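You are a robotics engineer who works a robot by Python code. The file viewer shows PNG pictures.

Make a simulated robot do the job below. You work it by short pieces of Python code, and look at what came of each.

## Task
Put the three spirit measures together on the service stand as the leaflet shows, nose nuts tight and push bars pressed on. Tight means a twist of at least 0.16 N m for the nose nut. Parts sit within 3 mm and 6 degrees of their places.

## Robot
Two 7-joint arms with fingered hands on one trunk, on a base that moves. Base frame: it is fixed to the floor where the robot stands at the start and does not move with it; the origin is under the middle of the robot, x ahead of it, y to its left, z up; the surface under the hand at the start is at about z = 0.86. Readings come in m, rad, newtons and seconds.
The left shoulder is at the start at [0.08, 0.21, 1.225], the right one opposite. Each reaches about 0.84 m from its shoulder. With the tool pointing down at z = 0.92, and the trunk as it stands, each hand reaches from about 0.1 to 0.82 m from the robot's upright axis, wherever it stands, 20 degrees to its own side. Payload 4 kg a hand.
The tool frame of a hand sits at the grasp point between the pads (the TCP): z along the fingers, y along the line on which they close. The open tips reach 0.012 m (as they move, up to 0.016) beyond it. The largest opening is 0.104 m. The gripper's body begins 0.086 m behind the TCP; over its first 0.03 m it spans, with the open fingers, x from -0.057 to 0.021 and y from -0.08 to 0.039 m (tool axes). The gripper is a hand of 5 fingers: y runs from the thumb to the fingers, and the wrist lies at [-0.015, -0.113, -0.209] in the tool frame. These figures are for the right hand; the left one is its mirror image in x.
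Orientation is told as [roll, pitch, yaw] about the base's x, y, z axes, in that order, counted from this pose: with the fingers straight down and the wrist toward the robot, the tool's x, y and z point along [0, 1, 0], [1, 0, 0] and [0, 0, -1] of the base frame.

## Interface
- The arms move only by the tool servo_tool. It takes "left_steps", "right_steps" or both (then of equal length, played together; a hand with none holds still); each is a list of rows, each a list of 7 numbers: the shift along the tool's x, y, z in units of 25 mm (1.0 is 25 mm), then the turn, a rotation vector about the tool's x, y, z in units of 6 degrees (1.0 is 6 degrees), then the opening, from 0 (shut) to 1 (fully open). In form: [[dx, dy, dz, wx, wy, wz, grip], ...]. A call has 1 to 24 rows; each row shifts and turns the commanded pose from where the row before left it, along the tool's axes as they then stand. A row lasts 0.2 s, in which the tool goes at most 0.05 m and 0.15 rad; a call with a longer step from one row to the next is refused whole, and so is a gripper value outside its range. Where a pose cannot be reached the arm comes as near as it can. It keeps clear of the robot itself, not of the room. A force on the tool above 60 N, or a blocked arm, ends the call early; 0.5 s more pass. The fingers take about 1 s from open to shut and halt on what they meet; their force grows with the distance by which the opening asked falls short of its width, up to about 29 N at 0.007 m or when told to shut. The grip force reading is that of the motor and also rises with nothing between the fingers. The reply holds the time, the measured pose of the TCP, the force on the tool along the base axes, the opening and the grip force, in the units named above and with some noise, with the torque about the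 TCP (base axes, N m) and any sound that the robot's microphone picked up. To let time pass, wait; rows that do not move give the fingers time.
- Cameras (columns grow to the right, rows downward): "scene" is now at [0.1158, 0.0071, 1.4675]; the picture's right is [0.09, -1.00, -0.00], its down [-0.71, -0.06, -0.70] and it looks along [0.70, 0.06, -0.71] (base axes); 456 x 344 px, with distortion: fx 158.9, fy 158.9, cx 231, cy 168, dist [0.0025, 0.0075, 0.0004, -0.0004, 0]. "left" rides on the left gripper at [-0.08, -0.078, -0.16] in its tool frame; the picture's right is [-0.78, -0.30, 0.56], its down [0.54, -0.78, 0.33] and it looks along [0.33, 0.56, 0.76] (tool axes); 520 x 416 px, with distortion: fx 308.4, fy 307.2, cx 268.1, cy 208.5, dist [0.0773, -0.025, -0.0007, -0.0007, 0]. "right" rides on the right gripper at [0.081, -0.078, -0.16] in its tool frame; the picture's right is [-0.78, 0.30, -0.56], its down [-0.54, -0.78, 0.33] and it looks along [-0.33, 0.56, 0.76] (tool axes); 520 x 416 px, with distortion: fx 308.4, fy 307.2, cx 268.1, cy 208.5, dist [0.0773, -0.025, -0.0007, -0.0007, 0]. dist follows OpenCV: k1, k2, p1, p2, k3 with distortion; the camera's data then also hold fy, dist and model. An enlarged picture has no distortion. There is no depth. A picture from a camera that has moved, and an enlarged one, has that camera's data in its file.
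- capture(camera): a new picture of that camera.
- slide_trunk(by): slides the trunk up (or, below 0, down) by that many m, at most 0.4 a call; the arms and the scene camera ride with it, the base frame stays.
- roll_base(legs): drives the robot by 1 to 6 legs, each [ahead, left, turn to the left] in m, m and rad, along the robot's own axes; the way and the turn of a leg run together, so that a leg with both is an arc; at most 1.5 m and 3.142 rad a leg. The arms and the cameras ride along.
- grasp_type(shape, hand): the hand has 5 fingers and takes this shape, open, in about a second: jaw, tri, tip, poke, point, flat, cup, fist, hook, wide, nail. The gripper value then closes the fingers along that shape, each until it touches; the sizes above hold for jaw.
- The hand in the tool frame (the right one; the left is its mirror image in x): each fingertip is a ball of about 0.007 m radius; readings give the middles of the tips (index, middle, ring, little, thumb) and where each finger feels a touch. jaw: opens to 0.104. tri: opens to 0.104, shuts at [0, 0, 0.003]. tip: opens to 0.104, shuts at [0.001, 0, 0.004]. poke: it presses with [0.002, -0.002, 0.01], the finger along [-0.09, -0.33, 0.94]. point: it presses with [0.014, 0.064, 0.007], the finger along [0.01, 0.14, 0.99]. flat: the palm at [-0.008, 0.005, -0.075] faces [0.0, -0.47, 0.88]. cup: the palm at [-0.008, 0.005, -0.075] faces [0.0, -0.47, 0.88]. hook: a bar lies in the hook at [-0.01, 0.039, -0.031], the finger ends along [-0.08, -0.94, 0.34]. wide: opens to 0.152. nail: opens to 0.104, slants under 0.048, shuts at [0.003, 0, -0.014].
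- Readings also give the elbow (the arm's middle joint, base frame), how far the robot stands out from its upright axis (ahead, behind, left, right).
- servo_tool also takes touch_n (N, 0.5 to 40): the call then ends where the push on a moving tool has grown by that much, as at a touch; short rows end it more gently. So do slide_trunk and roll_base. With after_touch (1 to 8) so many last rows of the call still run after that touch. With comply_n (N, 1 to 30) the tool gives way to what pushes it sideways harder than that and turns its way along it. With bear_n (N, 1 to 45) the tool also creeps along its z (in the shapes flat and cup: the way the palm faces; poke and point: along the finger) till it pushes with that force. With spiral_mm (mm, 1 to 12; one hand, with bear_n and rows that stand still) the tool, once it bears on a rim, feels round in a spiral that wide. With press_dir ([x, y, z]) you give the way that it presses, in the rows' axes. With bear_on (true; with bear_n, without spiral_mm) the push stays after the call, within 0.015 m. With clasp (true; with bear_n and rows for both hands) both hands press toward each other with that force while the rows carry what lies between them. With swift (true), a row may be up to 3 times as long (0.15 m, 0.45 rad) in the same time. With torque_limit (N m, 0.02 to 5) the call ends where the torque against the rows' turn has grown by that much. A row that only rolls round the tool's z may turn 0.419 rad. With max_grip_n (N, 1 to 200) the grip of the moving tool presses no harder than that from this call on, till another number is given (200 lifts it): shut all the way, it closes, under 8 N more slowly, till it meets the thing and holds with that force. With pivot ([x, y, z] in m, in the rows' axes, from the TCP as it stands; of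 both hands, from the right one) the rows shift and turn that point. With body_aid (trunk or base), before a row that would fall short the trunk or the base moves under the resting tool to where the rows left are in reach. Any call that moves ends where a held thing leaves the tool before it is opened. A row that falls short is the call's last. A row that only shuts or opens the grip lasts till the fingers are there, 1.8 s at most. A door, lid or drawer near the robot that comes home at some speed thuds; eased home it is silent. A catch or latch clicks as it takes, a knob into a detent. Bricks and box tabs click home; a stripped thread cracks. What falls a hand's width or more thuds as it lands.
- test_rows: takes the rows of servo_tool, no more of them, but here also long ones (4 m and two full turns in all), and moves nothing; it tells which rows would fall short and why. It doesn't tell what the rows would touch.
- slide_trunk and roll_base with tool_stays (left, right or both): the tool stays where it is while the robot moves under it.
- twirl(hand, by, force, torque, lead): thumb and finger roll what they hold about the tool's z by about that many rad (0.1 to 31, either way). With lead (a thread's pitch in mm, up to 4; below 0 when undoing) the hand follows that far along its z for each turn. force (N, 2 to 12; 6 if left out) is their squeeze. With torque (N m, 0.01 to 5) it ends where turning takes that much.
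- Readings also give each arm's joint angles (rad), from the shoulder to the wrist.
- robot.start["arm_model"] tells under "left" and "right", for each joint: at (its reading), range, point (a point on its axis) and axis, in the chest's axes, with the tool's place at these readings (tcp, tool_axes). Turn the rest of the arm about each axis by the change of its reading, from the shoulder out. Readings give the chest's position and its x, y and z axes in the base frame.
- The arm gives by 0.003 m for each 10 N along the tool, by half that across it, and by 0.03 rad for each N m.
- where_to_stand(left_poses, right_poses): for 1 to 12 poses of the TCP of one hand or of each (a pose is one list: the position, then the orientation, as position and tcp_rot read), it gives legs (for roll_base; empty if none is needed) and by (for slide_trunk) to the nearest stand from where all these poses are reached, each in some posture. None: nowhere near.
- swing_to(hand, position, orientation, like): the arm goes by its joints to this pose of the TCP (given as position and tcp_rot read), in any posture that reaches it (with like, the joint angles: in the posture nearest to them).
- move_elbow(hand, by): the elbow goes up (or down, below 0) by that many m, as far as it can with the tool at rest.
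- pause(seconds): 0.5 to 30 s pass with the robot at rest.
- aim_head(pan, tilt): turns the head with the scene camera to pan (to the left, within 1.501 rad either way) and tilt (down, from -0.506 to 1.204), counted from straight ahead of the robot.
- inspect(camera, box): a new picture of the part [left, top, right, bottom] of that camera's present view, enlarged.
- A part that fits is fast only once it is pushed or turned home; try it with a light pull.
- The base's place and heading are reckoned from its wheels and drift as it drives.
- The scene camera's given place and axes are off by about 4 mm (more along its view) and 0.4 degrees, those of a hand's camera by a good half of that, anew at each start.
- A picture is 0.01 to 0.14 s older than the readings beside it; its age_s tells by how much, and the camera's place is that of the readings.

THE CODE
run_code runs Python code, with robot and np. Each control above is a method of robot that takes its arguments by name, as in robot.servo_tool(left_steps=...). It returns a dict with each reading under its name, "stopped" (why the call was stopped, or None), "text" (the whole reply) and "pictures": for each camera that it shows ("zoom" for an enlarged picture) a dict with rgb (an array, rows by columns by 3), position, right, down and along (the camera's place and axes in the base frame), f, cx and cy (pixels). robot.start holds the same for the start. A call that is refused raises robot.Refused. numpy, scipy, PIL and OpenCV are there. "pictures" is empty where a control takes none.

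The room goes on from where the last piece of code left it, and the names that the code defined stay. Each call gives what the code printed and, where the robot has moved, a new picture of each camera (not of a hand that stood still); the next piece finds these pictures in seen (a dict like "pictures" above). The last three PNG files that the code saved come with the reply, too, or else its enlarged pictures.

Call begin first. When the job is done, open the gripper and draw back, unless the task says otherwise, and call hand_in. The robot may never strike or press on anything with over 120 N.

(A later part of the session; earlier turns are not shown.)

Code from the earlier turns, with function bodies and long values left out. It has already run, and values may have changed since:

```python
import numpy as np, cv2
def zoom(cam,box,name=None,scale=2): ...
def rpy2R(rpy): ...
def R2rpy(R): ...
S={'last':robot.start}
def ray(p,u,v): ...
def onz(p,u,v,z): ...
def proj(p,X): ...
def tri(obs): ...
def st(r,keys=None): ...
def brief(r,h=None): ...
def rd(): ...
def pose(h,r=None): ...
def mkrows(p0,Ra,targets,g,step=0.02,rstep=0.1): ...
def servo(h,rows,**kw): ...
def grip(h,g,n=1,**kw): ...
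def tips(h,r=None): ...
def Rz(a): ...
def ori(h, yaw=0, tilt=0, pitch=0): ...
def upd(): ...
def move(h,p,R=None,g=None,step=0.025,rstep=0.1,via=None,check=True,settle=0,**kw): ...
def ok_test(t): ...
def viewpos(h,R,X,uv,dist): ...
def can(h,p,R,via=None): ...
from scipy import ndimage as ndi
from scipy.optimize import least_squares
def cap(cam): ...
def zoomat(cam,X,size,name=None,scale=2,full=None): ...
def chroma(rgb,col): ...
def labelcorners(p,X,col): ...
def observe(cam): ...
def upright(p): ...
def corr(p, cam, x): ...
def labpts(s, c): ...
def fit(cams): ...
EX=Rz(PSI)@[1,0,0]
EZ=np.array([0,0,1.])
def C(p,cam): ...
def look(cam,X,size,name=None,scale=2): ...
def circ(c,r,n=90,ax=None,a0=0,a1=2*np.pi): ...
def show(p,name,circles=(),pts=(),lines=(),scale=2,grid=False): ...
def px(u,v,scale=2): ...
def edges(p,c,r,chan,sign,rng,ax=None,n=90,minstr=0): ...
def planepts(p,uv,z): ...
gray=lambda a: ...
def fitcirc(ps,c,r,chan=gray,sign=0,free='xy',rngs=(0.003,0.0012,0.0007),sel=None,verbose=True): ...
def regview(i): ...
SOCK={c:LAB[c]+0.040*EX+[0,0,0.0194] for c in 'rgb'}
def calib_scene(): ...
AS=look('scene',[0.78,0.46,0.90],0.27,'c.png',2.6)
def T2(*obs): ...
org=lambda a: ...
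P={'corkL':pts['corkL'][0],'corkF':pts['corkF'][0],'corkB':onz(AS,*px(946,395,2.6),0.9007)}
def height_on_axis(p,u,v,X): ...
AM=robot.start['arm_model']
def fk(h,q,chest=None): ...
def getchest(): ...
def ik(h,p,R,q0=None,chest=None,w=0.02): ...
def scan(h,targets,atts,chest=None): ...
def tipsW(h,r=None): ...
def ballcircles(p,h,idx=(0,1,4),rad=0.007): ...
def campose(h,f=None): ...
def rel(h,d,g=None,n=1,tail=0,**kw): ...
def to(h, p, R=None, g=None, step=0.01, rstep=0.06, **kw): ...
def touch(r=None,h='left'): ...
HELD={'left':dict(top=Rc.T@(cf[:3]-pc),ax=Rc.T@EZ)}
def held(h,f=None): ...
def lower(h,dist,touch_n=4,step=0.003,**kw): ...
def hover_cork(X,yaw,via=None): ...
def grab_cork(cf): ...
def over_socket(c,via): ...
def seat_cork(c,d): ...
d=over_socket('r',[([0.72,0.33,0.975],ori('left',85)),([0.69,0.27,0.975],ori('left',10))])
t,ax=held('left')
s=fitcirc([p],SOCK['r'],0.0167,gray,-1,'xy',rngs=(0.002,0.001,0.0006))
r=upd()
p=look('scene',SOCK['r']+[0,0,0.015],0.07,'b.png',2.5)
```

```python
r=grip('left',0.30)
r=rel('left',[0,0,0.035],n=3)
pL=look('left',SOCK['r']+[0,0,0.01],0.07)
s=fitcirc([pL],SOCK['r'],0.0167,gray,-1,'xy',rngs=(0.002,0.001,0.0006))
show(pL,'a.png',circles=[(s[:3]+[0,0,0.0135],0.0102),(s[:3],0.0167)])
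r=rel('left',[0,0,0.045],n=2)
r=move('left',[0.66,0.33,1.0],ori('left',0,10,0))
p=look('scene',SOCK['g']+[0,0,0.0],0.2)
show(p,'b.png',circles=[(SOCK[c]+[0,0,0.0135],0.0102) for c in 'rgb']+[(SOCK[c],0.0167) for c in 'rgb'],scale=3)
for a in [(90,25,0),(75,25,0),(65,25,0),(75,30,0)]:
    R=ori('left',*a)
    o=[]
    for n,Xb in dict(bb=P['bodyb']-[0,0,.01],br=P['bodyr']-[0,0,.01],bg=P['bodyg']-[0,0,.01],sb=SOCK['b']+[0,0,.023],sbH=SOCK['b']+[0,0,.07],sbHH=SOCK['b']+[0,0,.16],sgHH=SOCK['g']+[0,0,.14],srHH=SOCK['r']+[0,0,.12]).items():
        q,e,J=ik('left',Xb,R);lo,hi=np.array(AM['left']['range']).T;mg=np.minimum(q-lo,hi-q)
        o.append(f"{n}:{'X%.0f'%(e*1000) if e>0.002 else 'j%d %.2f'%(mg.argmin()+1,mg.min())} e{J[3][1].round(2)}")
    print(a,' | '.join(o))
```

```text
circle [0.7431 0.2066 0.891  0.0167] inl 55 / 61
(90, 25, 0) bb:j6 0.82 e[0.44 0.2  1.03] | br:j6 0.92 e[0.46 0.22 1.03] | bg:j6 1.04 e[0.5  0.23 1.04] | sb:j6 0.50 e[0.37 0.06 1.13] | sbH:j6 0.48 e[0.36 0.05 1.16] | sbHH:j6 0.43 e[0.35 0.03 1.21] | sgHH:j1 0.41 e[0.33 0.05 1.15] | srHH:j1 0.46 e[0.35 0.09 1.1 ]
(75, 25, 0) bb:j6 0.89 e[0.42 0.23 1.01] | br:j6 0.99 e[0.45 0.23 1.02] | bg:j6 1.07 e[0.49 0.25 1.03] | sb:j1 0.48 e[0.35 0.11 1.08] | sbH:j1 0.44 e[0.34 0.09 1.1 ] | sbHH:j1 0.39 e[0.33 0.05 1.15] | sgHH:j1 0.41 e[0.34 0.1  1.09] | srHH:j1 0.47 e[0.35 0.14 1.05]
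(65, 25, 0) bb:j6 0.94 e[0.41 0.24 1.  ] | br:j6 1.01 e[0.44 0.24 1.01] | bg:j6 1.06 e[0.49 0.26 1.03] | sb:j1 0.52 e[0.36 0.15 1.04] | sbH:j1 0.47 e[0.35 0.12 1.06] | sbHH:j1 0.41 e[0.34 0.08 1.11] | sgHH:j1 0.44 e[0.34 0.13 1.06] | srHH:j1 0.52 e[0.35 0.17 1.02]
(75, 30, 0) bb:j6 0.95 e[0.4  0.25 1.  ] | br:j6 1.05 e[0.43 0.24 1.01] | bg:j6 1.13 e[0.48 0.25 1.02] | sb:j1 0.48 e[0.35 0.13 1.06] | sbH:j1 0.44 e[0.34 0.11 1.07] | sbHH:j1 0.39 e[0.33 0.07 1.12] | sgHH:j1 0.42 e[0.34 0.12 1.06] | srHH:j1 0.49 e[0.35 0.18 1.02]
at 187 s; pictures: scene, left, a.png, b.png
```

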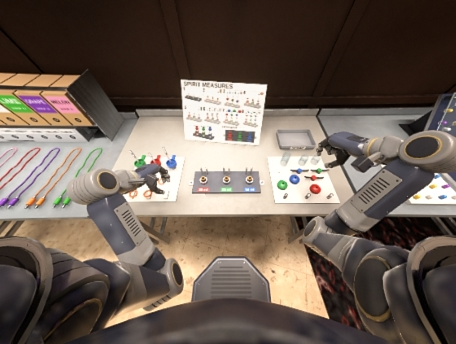

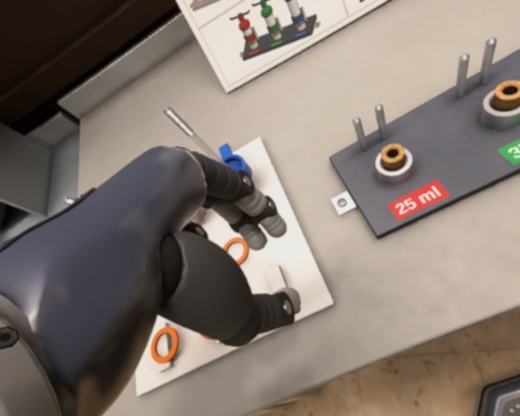

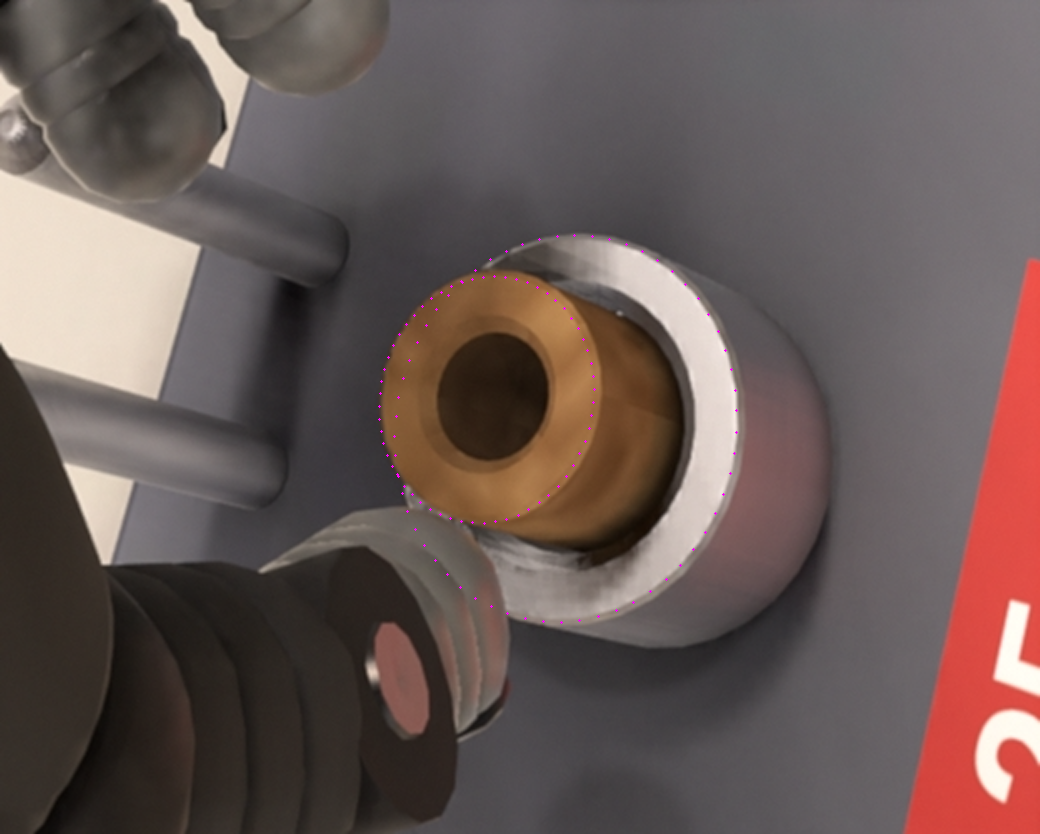

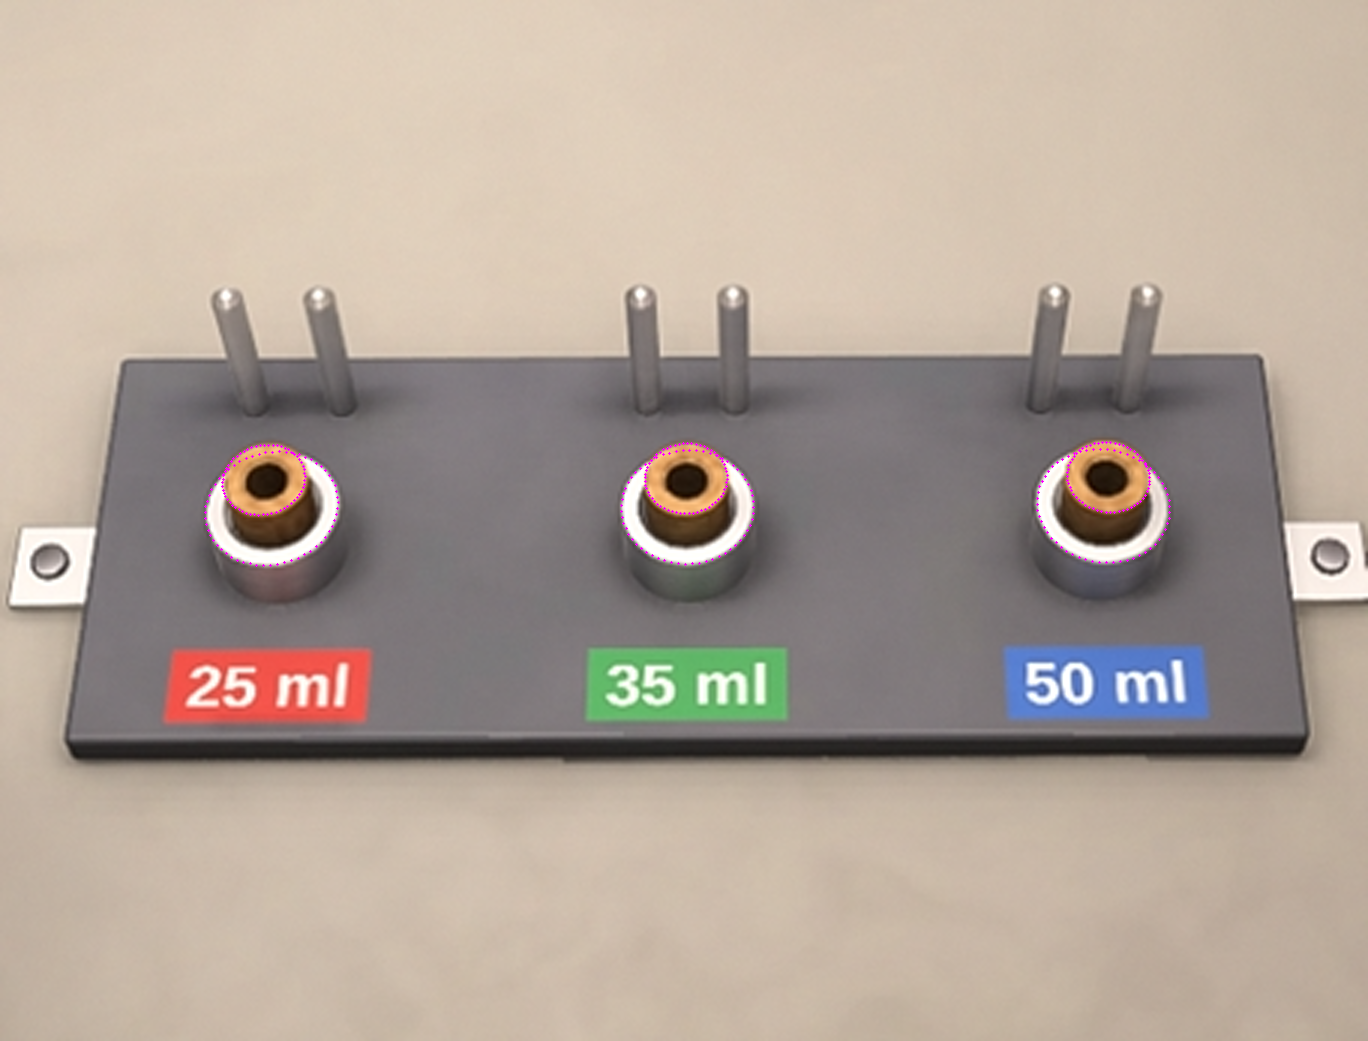

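```python
RB=ori('left',75,25,0)
Xb=P['bodyb'].copy()
r=move('left',Xb-0.075*EX+[0,0,0.035],RB,g=0.53,via=[([0.68,0.34,0.99],ori('left',50,20))]);upd();brief(S['last'],'left');print(S['last']['left_joint angles'],S['last']['left_elbow'])
p=look('left',Xb+[0,0,0.0],0.11);PB1=p
show(p,'a.png',circles=[(Xb,0.0225),(Xb,0.0187)])
p=look('right',Xb+[-0.03,0,0.05],0.2,'b.png')
```

```text
left p=[0.7625 0.3619 0.947 ] rpy=[-0.437 -0.004  1.224] F=[0.1, 0.3, -0.7] T=[-0.03, 0.01, 0.03] w=0.0542 gf=0.0
  left_mean force: [0.2, -0.24, -0.35]
  right_mean force: [-0.28, -0.11, -0.05]
[-0.639, 0.15, 0.663, 1.89, -0.592, -1.407, 1.323] [0.3637, 0.2936, 0.9847]
at 191 s; pictures: scene, left, a.png
```

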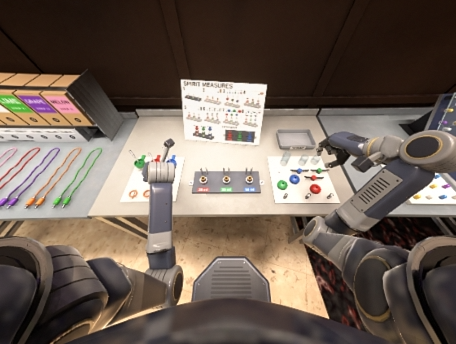

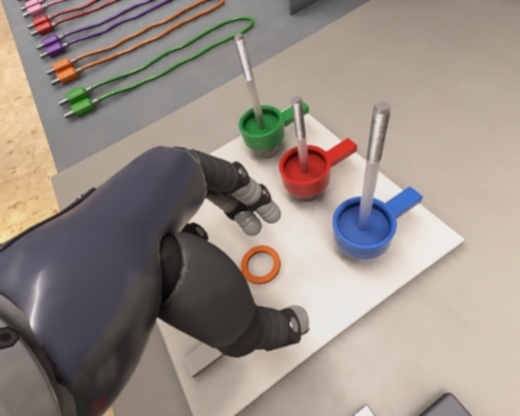

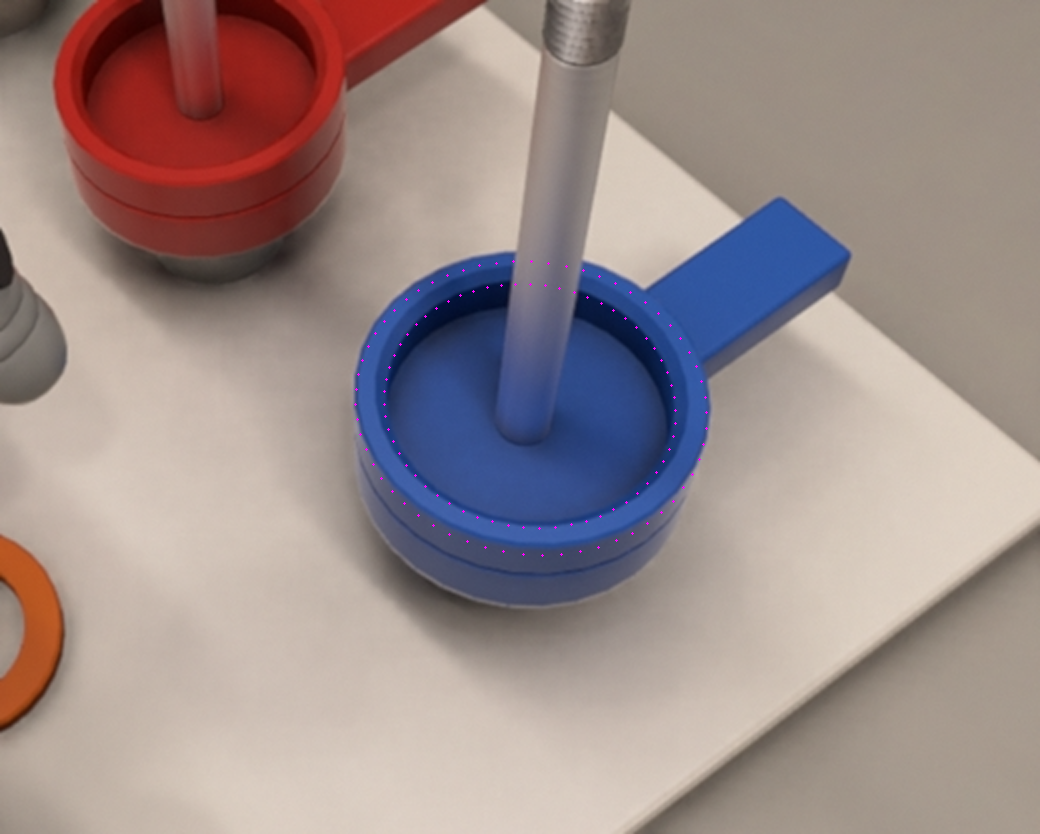

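```python
def silh(p,c,ax,prof,n=120):
    ax=np.array(ax,float)/np.linalg.norm(ax)
    Q=np.vstack([proj(p,circ(np.array(c)+ax*z,r,144,ax)) for z,r in prof])
    a=np.linspace(0,2*np.pi,n,endpoint=False);N=np.stack([np.cos(a),np.sin(a)],1)
    k=np.argmax(Q@N.T,0)
    return Q[k],N
def search(ch,P,N,k,sign):
    ss=np.arange(-k,k+.01,0.25);out=[]
    for i in range(len(P)):
        u=P[i,0]+ss*N[i,0];v=P[i,1]+ss*N[i,1]
        if u.min()<1 or v.min()<1 or u.max()>ch.shape[1]-2 or v.max()>ch.shape[0]-2: continue
        g=np.gradient(ndi.gaussian_filter1d(ndi.map_coordinates(ch,[v,u],order=1),2))*4
        g=np.abs(g) if sign==0 else g*sign
        j=np.argmax(g)
        if 0<j<len(ss)-1: out.append((u[j],v[j],g[j],i))
    return np.array(out).reshape(-1,4)
def fitrev(ps,c,ax,prof,chan,sign=-1,free='xy',rngs=(0.003,0.0012,0.0007),verbose=True,prior=None):
    ax=np.array(ax,float);x=np.r_[c,ax[0]/ax[2]*0.02,ax[1]/ax[2]*0.02];idx=['xyzab'.index(k) for k in free];x0=x.copy()
    AX=lambda x:np.array([x[3]/0.02,x[4]/0.02,1])/np.linalg.norm([x[3]/0.02,x[4]/0.02,1])
    chs=[ndi.gaussian_filter(chan(p['rgb'].astype(float)),0.8) for p in ps]
    for rng in rngs:
        D=[]
        for p,ch in zip(ps,chs):
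            sc=p['f']/np.linalg.norm(x[:3]-p['position']);Q,N=silh(p,x[:3],AX(x),prof)
            e=search(ch,Q,N,max(2,rng*sc),sign);e=e[e[:,2]>0.3*np.percentile(e[:,2],80)];D.append((p,sc,e,N))
        def res(y):
            z=x.copy();z[idx]=y;o=[]
            for p,sc,e,N in D:
                Q,_=silh(p,z[:3],AX(z),prof);i=e[:,3].astype(int);o.append(((e[:,:2]-Q[i])*N[i]).sum(1)/sc*1000)
            return np.concatenate(o)
        s=least_squares(res,x[idx],loss='cauchy',f_scale=max(0.12,rng*150),x_scale=0.001,diff_step=None);x[idx]=s.x
    rr=res(s.x)
    if verbose: print('rev',x[:3].round(5),'ax',AX(x).round(3),'inl',int((np.abs(rr)<0.25).sum()),'/',len(rr))
    return x[:3],AX(x)
def CH(col):
    def f(a):
        s=a.sum(2)+30;r,g,b=a[...,0]/s,a[...,1]/s,a[...,2]/s
        return 300*{'r':r-(g+b)/2,'g':g-(r+b)/2,'b':b-(r+g)/2}[col]
    return f
def revcircles(c,ax,prof): return [(np.array(c)+np.array(ax)*z,r,ax) for z,r in prof]
BODY=[(0,0.0218),(-0.0007,0.0225),(-0.0185,0.0225),(-0.019,0.022)]
c,ax=fitrev([PB1],Xb,EZ,BODY,CH('b'))
c2,ax2=fitrev([PB1],c,EZ,BODY,CH('b'),free='xyz')
show(PB1,'a.png',circles=revcircles(c,ax,BODY))
r=to('left',c+[0,0,0.030]-0.004*EX,RB,step=0.015,touch_n=3);upd();brief(S['last'],'left')
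p=look('left',c,0.11);PB2=p
c,ax=fitrev([p],c,EZ,BODY,CH('b'));c2,ax2=fitrev([p],c,EZ,BODY,CH('b'),free='xyz')
show(p,'b.png',circles=revcircles(c,ax,BODY))
```

```text
rev [0.8402 0.3585 0.9118] ax [0. 0. 1.] inl 37 / 50
rev [0.8381 0.357  0.9154] ax [0. 0. 1.] inl 69 / 70
left p=[0.8349 0.3575 0.9416] rpy=[-0.435 -0.004  1.224] F=[-0.1, 0.1, 0.1] T=[-0.03, 0.02, 0.03] w=0.0542 gf=0.0
  left_mean force: [0.32, 0.31, 0.03]
  right_mean force: [-0.27, 0.07, -0.02]
rev [0.8399 0.3604 0.9118] ax [0. 0. 1.] inl 49 / 55
rev [0.8418 0.3681 0.8963] ax [0. 0. 1.] inl 39 / 75
at 195 s; pictures: scene, left, a.png, b.png
```

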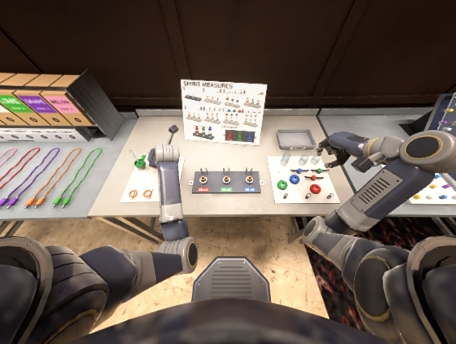

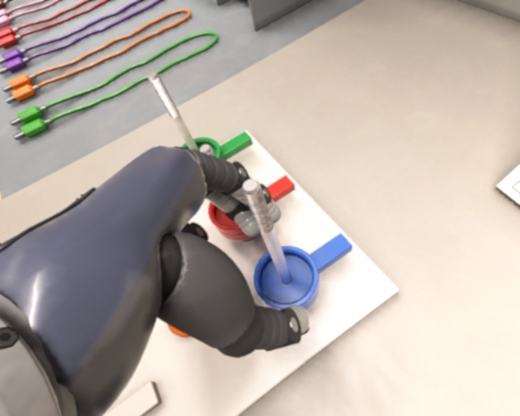

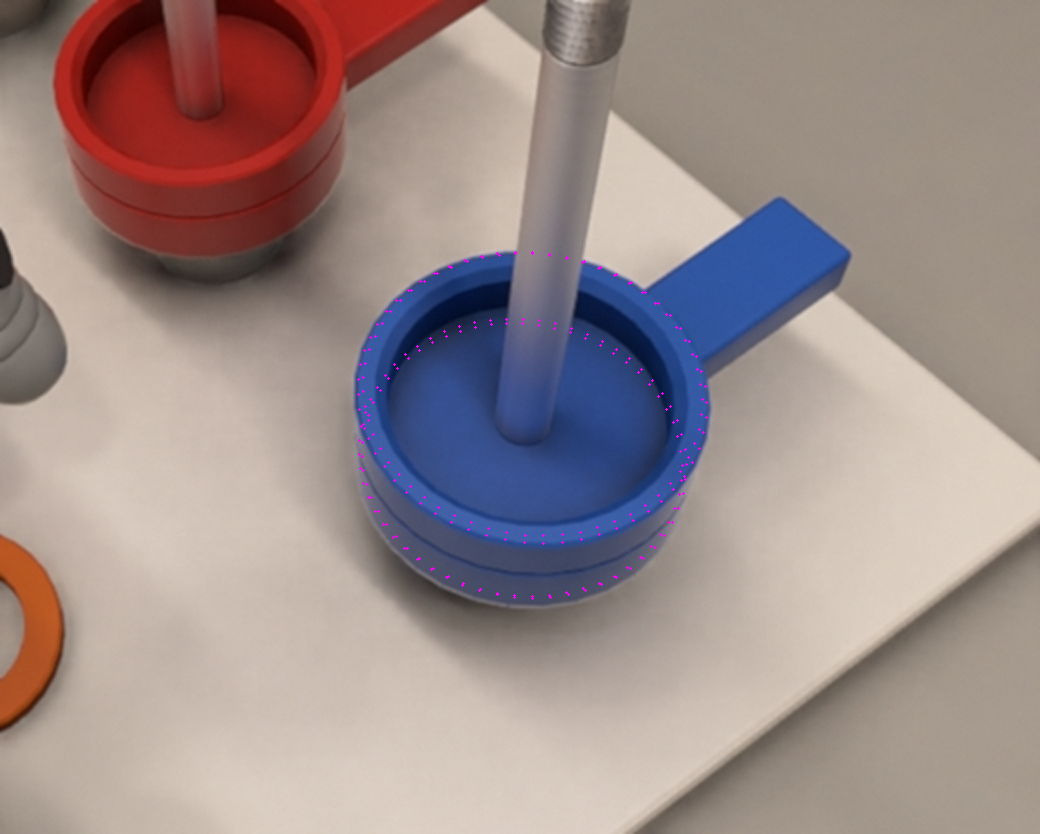

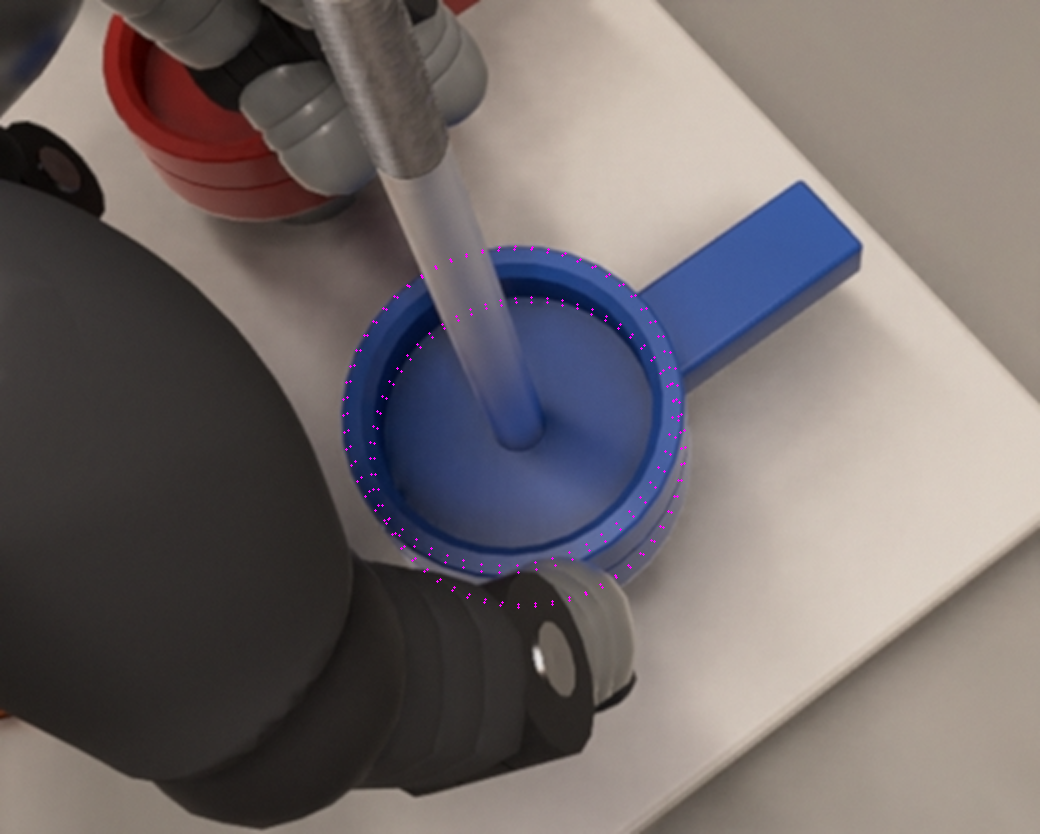

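```python
print('floor',T2((PB1,524,421,2),(PB2,520,428,2),(AS,933,262,2.6)))
print('rim',T2((PB1,532,396,2),(PB2,514,411,2),(AS,928,251,2.6)))
print('lug1',T2((PB1,779,198,2),(PB2,801,181,2),(AS,950,143,2.6)))
print('lug2',T2((PB1,850,255,2),(PB2,861,246,2),(AS,991,143,2.6)))
for H in [0.019,0.020,0.021,0.022]:
  for rr_ in [0.0222,0.0225,0.0228]:
    prof=[(0,rr_-0.0005),(-0.0005,rr_),(-H+0.0005,rr_),(-H,rr_-0.0005)]
    print(H,rr_,end=' ');fitrev([PB1],[0.839,0.358,0.9135],EZ,prof,lambda a:a[...,2]-a[...,0],free='xy')
```

```text
floor (array([0.8394, 0.3581, 0.9047]), array([0.39, 0.53, 0.17]))
rim (array([0.8398, 0.3581, 0.9107]), array([0.51, 0.74, 0.38]))
lug1 (array([0.8943, 0.3605, 0.9011]), array([0.6 , 0.85, 0.26]))
lug2 (array([0.8934, 0.3473, 0.9007]), array([0.3 , 1.28, 1.  ]))
0.019 0.0222 rev [0.8395 0.358  0.9135] ax [0. 0. 1.] inl 36 / 50
0.019 0.0225 rev [0.8392 0.3578 0.9135] ax [0. 0. 1.] inl 51 / 64
0.019 0.0228 rev [0.8389 0.3576 0.9135] ax [0. 0. 1.] inl 67 / 67
0.02 0.0222 rev [0.8394 0.3581 0.9135] ax [0. 0. 1.] inl 38 / 55
0.02 0.0225 rev [0.8392 0.3578 0.9135] ax [0. 0. 1.] inl 66 / 68
0.02 0.0228 rev [0.839  0.3577 0.9135] ax [0. 0. 1.] inl 50 / 68
0.021 0.0222 rev [0.839  0.3582 0.9135] ax [0. 0. 1.] inl 42 / 67
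0.021 0.0225 rev [0.8394 0.3579 0.9135] ax [0. 0. 1.] inl 67 / 67
0.021 0.0228 rev [0.8389 0.3576 0.9135] ax [0. 0. 1.] inl 49 / 50
0.022 0.0222 rev [0.8396 0.3579 0.9135] ax [0. 0. 1.] inl 52 / 68
0.022 0.0225 rev [0.8397 0.3581 0.9135] ax [0. 0. 1.] inl 46 / 67
0.022 0.0228 rev [0.8389 0.3576 0.9135] ax [0. 0. 1.] inl 49 / 50
at 195 s; pictures: none, as the robot has not moved
```

```python
BODY=[(0,0.0223),(-0.0005,0.0228),(-0.020,0.0228),(-0.0205,0.0223)]
ZB=0.9115
def BC(col): return {'b':lambda a:a[...,2]-a[...,0],'r':lambda a:a[...,0]-a[...,1]-0.25*a[...,2],'g':lambda a:a[...,1]-a[...,0]}[col]
def meas_body(col,c,name='a.png',ax=EZ,free='xy',h='left'):
    p=look(h,c,0.11)
    c,ax=fitrev([p],c,ax,BODY,BC(col),free=free)
    show(p,name,circles=revcircles(c,ax,BODY[1:3]))
    return c,ax,p
c,ax,p=meas_body('b',[0.8398,0.359,ZB])
xh=np.array([*RB[:2,0],0]);xh/=np.linalg.norm(xh);yh=RB[:,1]
r=to('left',c+[0,0,0.010]-0.0005*xh,RB,touch_n=2.5);brief(r,'left')
c,ax,p=meas_body('b',c)
r=to('left',c+[0,0,-0.007]-0.0005*xh,RB,step=0.005,touch_n=2.5);brief(r,'left')
c,ax,p=meas_body('b',c)
pc,Rc=campose('left');print('off',(c-pc)@xh,(c-pc)@yh,(c-pc)[2])
```

```text
rev [0.8399 0.3601 0.9115] ax [0. 0. 1.] inl 61 / 63
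left p=[0.8389 0.3587 0.9217] rpy=[-0.438  0.005  1.233] F=[0.2, -0.3, 0.0] T=[-0.01, -0.01, -0.02] w=0.0542 gf=0.1
  left joints allow a turn about the tool's z of: [4.189, -2.443]
rev [0.8393 0.3589 0.9115] ax [0. 0. 1.] inl 50 / 53
STOPPED stopped in row 3 (left hand): the force on the tool changed by as much as was asked; the commanded pose now lies on the row's line, as far along as the tool got
STOPPED: stopped in row 3 (left hand): the force on the tool changed by as much as was asked; the commanded pose now lies on the row's line, as far along as the tool got
left p=[0.8395 0.3592 0.9159] rpy=[-0.435  0.001  1.221] F=[0.4, -0.3, 1.2] T=[0.08, 0.01, -0.02] w=0.0549 gf=0.2
  left_touch: [None, [0.0132, 0.0493, -0.0018], None, None, None]
  left joints allow a turn about the tool's z of: [4.189, -2.443]
  stopped in row 3 (left hand): the force on the tool changed by as much as was asked; the commanded pose now lies on the row's line, as far along as the tool got
rev [0.8396 0.3603 0.9115] ax [0. 0. 1.] inl 52 / 54
off 0.00041549260178709737 -0.0004982590735342738 -0.00512455796200717
at 197 s; pictures: scene, left, a.png
```

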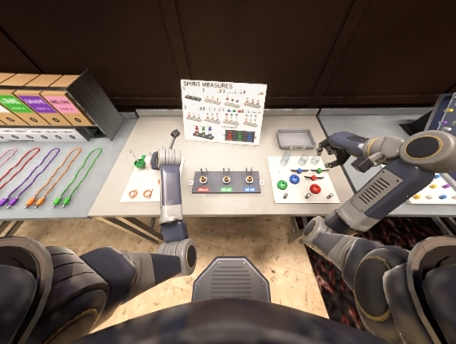

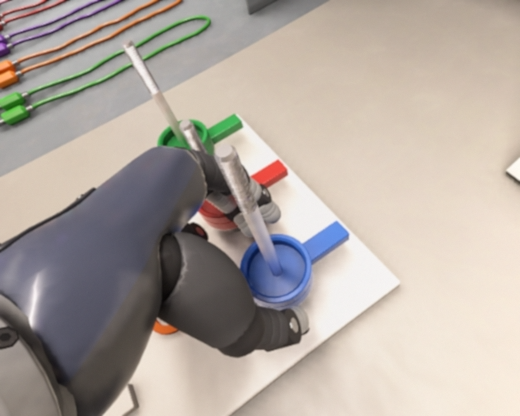

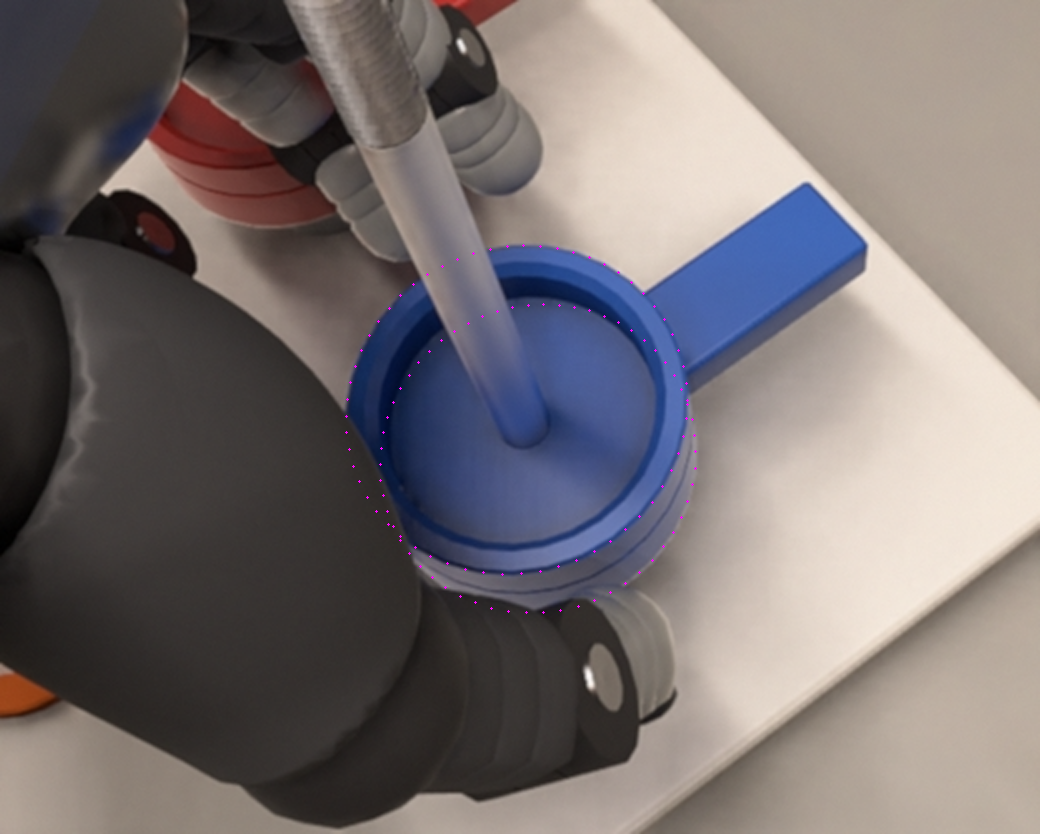

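```python
r=rel('left',[0,0,0.028],n=3)
r=rel('left',-0.07*EX,n=4)
RB=ori('left',62,25,0)
xh=np.array([*RB[:2,0],0]);xh/=np.linalg.norm(xh);yh=RB[:,1]
Xg=np.array([0.8525,0.5075,ZB])
r=move('left',Xg-0.07*EX+[0,0,0.035],RB);upd()
c,ax,p=meas_body('r',[0.845,0.4325,ZB],'b.png')
c,ax,p=meas_body('g',Xg)
r=to('left',c+[0,0,0.025]-0.0005*xh,RB,step=0.012,touch_n=2.5);brief(r,'left')
c,ax,p=meas_body('g',c)
```

```text
rev [0.8456 0.433  0.9115] ax [0. 0. 1.] inl 84 / 84
rev [0.852  0.5079 0.9115] ax [0. 0. 1.] inl 79 / 79
left p=[0.851  0.5079 0.9358] rpy=[-0.438 -0.004  0.997] F=[0.1, -0.2, 0.6] T=[0.0, 0.0, -0.02] w=0.0549 gf=0.0
  left joints allow a turn about the tool's z of: [2.618, -2.269]
rev [0.8517 0.5078 0.9115] ax [0. 0. 1.] inl 57 / 68
at 206 s; pictures: scene, left, b.png, a.png
```

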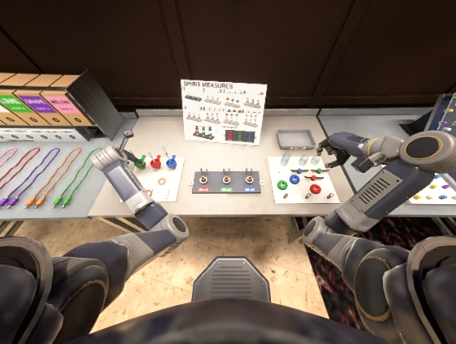

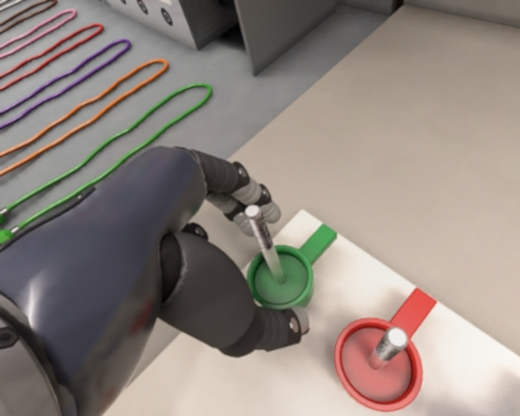

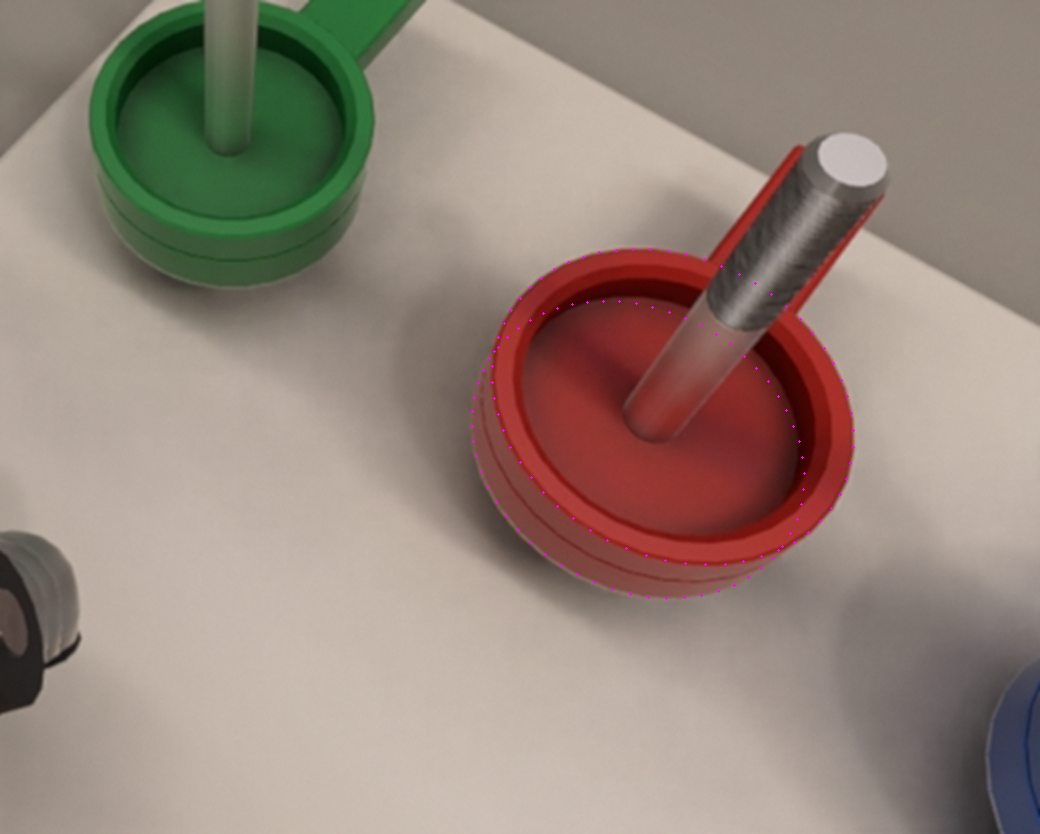

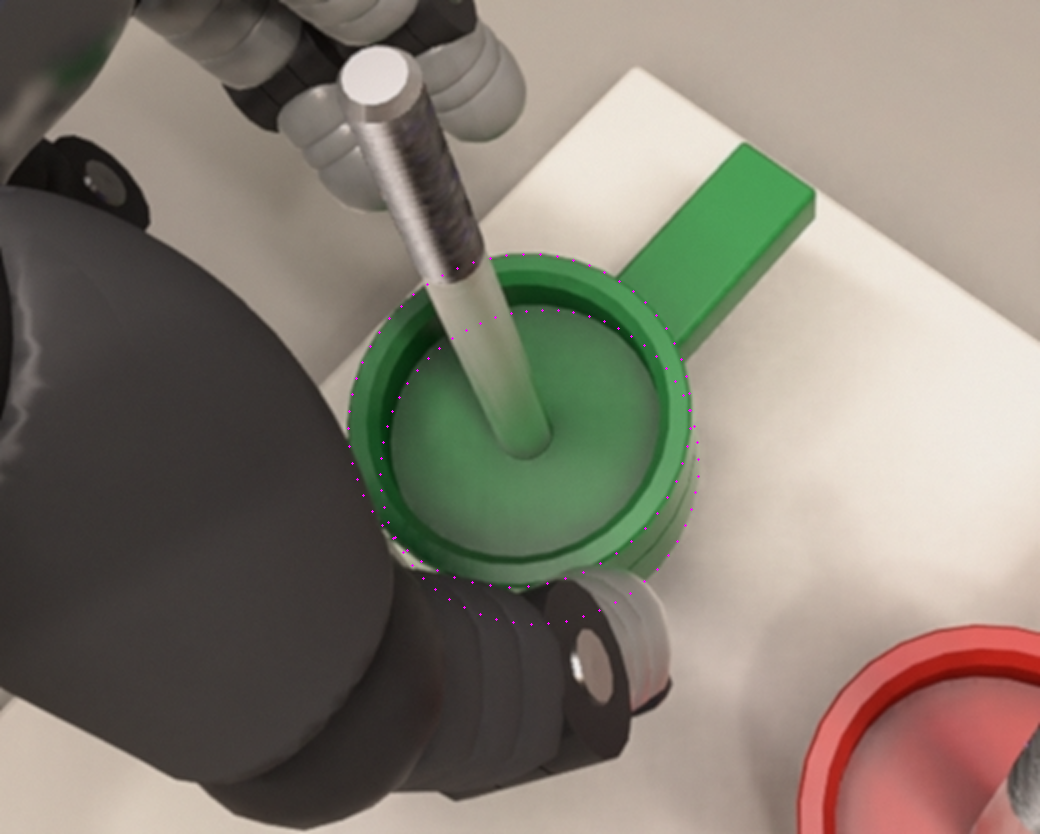

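```python
r=to('left',c+[0,0,-0.007]-0.0005*xh,RB,step=0.005,touch_n=2.5);brief(r,'left')
c,ax,p=meas_body('g',c,'a.png');P0=p
pc,Rc=campose('left');print('off',(c-pc)@xh,(c-pc)@yh,(c-pc)[2])
if not r['stopped']:
    r=grip('left',0.0,max_grip_n=14);r=upd();brief(r,'left');print(tips('left'))
    c,ax,p=meas_body('g',c,'b.png');P1=p
    pc,Rc=campose('left');print('off',(c-pc)@xh,(c-pc)@yh,(c-pc)[2])
```

```text
left p=[0.852  0.5098 0.9057] rpy=[-0.438 -0.004  0.997] F=[-0.7, -1.1, 0.5] T=[0.03, -0.02, -0.02] w=0.0549 gf=0.1
  left joints allow a turn about the tool's z of: [2.443, -2.094]
rev [0.8526 0.5081 0.9115] ax [0. 0. 1.] inl 62 / 64
off -0.000432139208555442 -0.0007503600524688514 0.0059510838276862765
left p=[0.8521 0.5098 0.9058] rpy=[-0.438 -0.004  0.997] F=[0.0, -0.5, -0.3] T=[-0.01, 0.0, 0.0] w=0.0373 gf=14.1
  left_mean force: [0.03, -0.02, -0.01]
  left_touch: [[-0.0081, 0.022, 0.0038], [0.0081, 0.021, 0.0037], None, None, [-0.0006, -0.0229, 0.0023]]
  right_mean force: [0.12, 0.15, 0.48]
[[-0.0081  0.0248  0.004 ]
 [ 0.0087  0.0261  0.004 ]
 [ 0.0252 -0.0055 -0.0634]
 [ 0.036  -0.0079 -0.0697]
 [-0.0004 -0.0277  0.0028]]
rev [0.853  0.5093 0.9115] ax [0. 0. 1.] inl 59 / 60
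off -7.529646955443877e-05 0.00028238956698197767 0.0058214123819256836
at 210 s; pictures: scene, left, a.png, b.png
```

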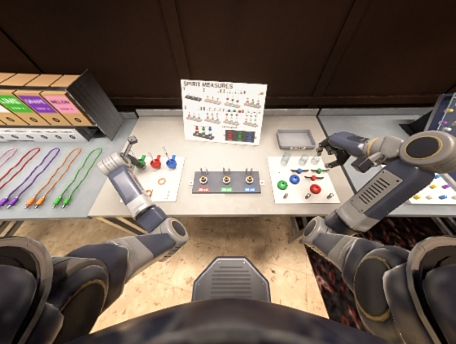

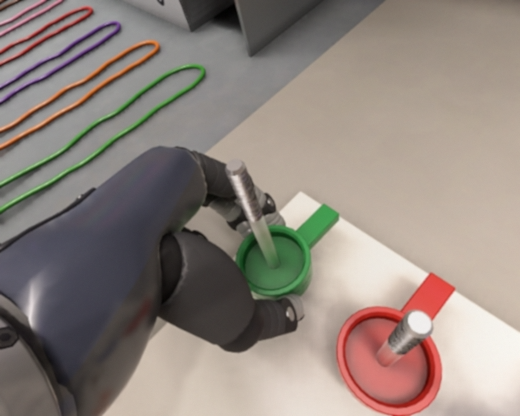

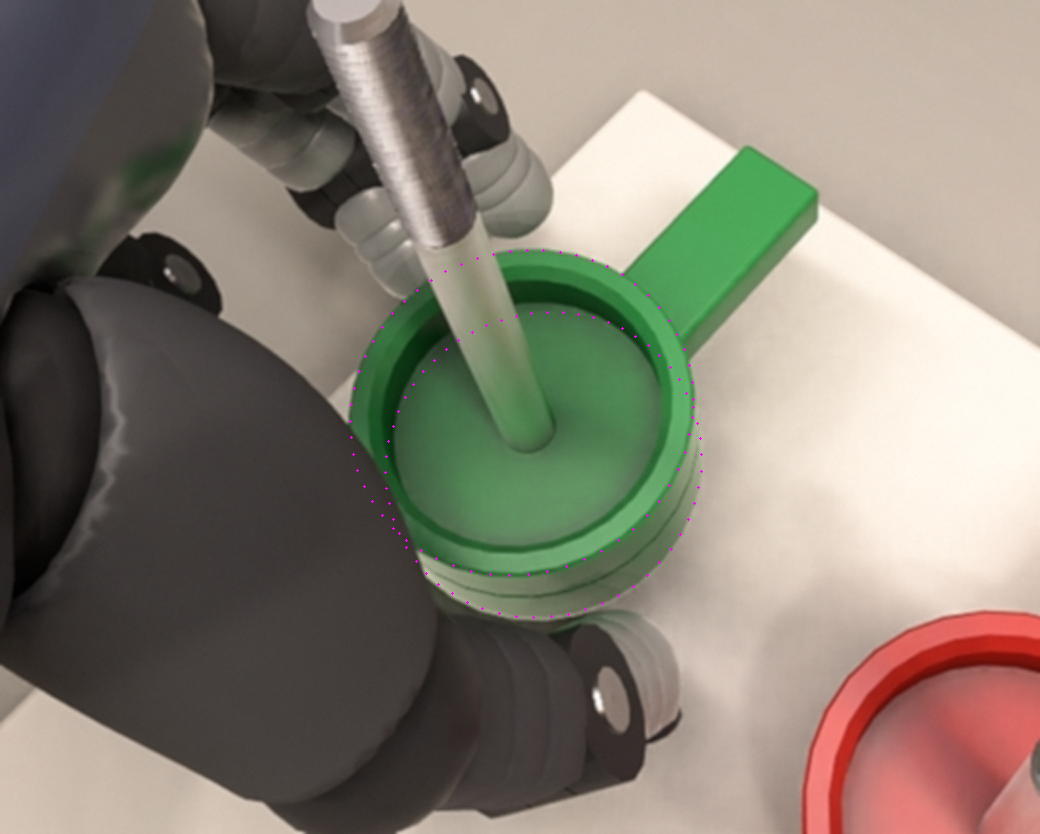

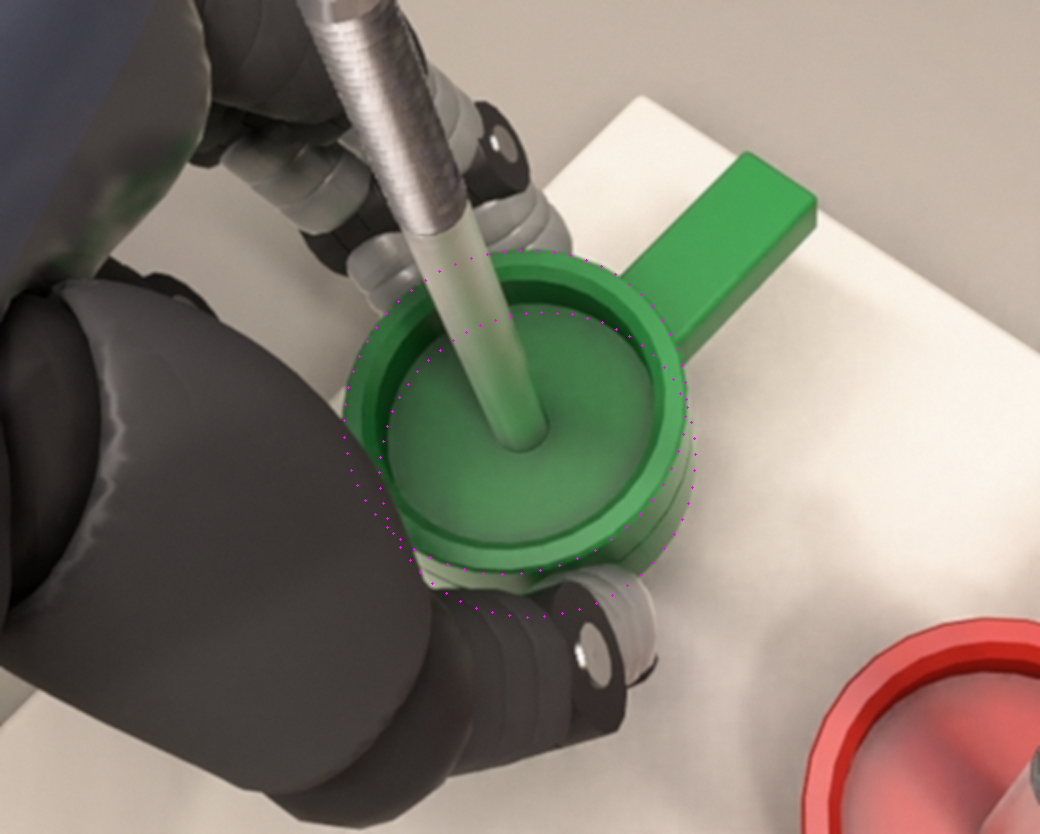

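```python
LROD={'r':0.0686,'g':0.0845,'b':0.1085}
def sethold(h,c,ax,**kw):
    pc,Rc=campose(h);HELD[h]=dict(top=Rc.T@(np.array(c)-pc),ax=Rc.T@np.array(ax))
    for k,v in kw.items(): HELD[h][k]=Rc.T@v
def rodtop(cam,X,name=None,rng=(0.004,0.0015,0.0006)):
    p=look(cam,X,0.03)
    x=fitcirc([p],X,0.0029,gray,-1,'xy',rngs=rng,verbose=False)
    x=fitcirc([p],x[:3],0.0029,gray,-1,'xyr',rngs=(0.0005,))
    if name: show(p,name,circles=[(x[:3],x[3])],scale=1)
    return x[:3],p
def onsphere(p,X,c,L):
    o=p['position'];d=(X-o)/np.linalg.norm(X-o);b=d@(o-c);t=-b-np.sqrt(b*b-((o-c)@(o-c)-L*L));return o+t*d
def body_in_hand(col,n1='a.png',n2='b.png'):
    c,ax=held('left')
    T,p=rodtop('left',c+ax*LROD[col],n2)
    for i in range(2):
        ax=(onsphere(p,T,c,LROD[col])-c)/LROD[col]
        c,ax,pb=meas_body(col,c,n1,ax)
    ax=(onsphere(p,T,c,LROD[col])-c)/LROD[col]
    sethold('left',c,ax);print('axis tilt deg',np.degrees(ax[:2]),'in tool',HELD['left']['top'])
    return c,ax,pb
sethold('left',c,EZ)
r=rel('left',[0,0,0.042],n=9,touch_n=8);brief(r,'left')
r=upd();print(r['left_mean force'])
c,ax,pb=body_in_hand('g')
p=look('scene',c,0.12,'c.png')
```

```text
left p=[0.8509 0.5085 0.9464] rpy=[-0.439 -0.003  0.999] F=[-1.1, 0.3, -0.9] T=[-0.02, -0.01, 0.01] w=0.0373 gf=14.4
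  left_touch: [[-0.0079, 0.0206, 0.0041], [0.0085, 0.0209, 0.004], None, None, [-0.0001, -0.0227, 0.0016]]
  left joints allow a turn about the tool's z of: [2.793, -2.269]
[-0.21, 0.01, -0.67]
circle [0.8536 0.5098 1.0375 0.003 ] inl 84 / 85
rev [0.852  0.5088 0.953 ] ax [0.021 0.014 1.   ] inl 58 / 60
rev [0.852  0.5088 0.953 ] ax [0.018 0.012 1.   ] inl 58 / 60
axis tilt deg [1.0551 0.7029] in tool [-0.0026  0.0006 -0.0052]
at 213 s; pictures: scene, left, b.png, a.png, c.png
```

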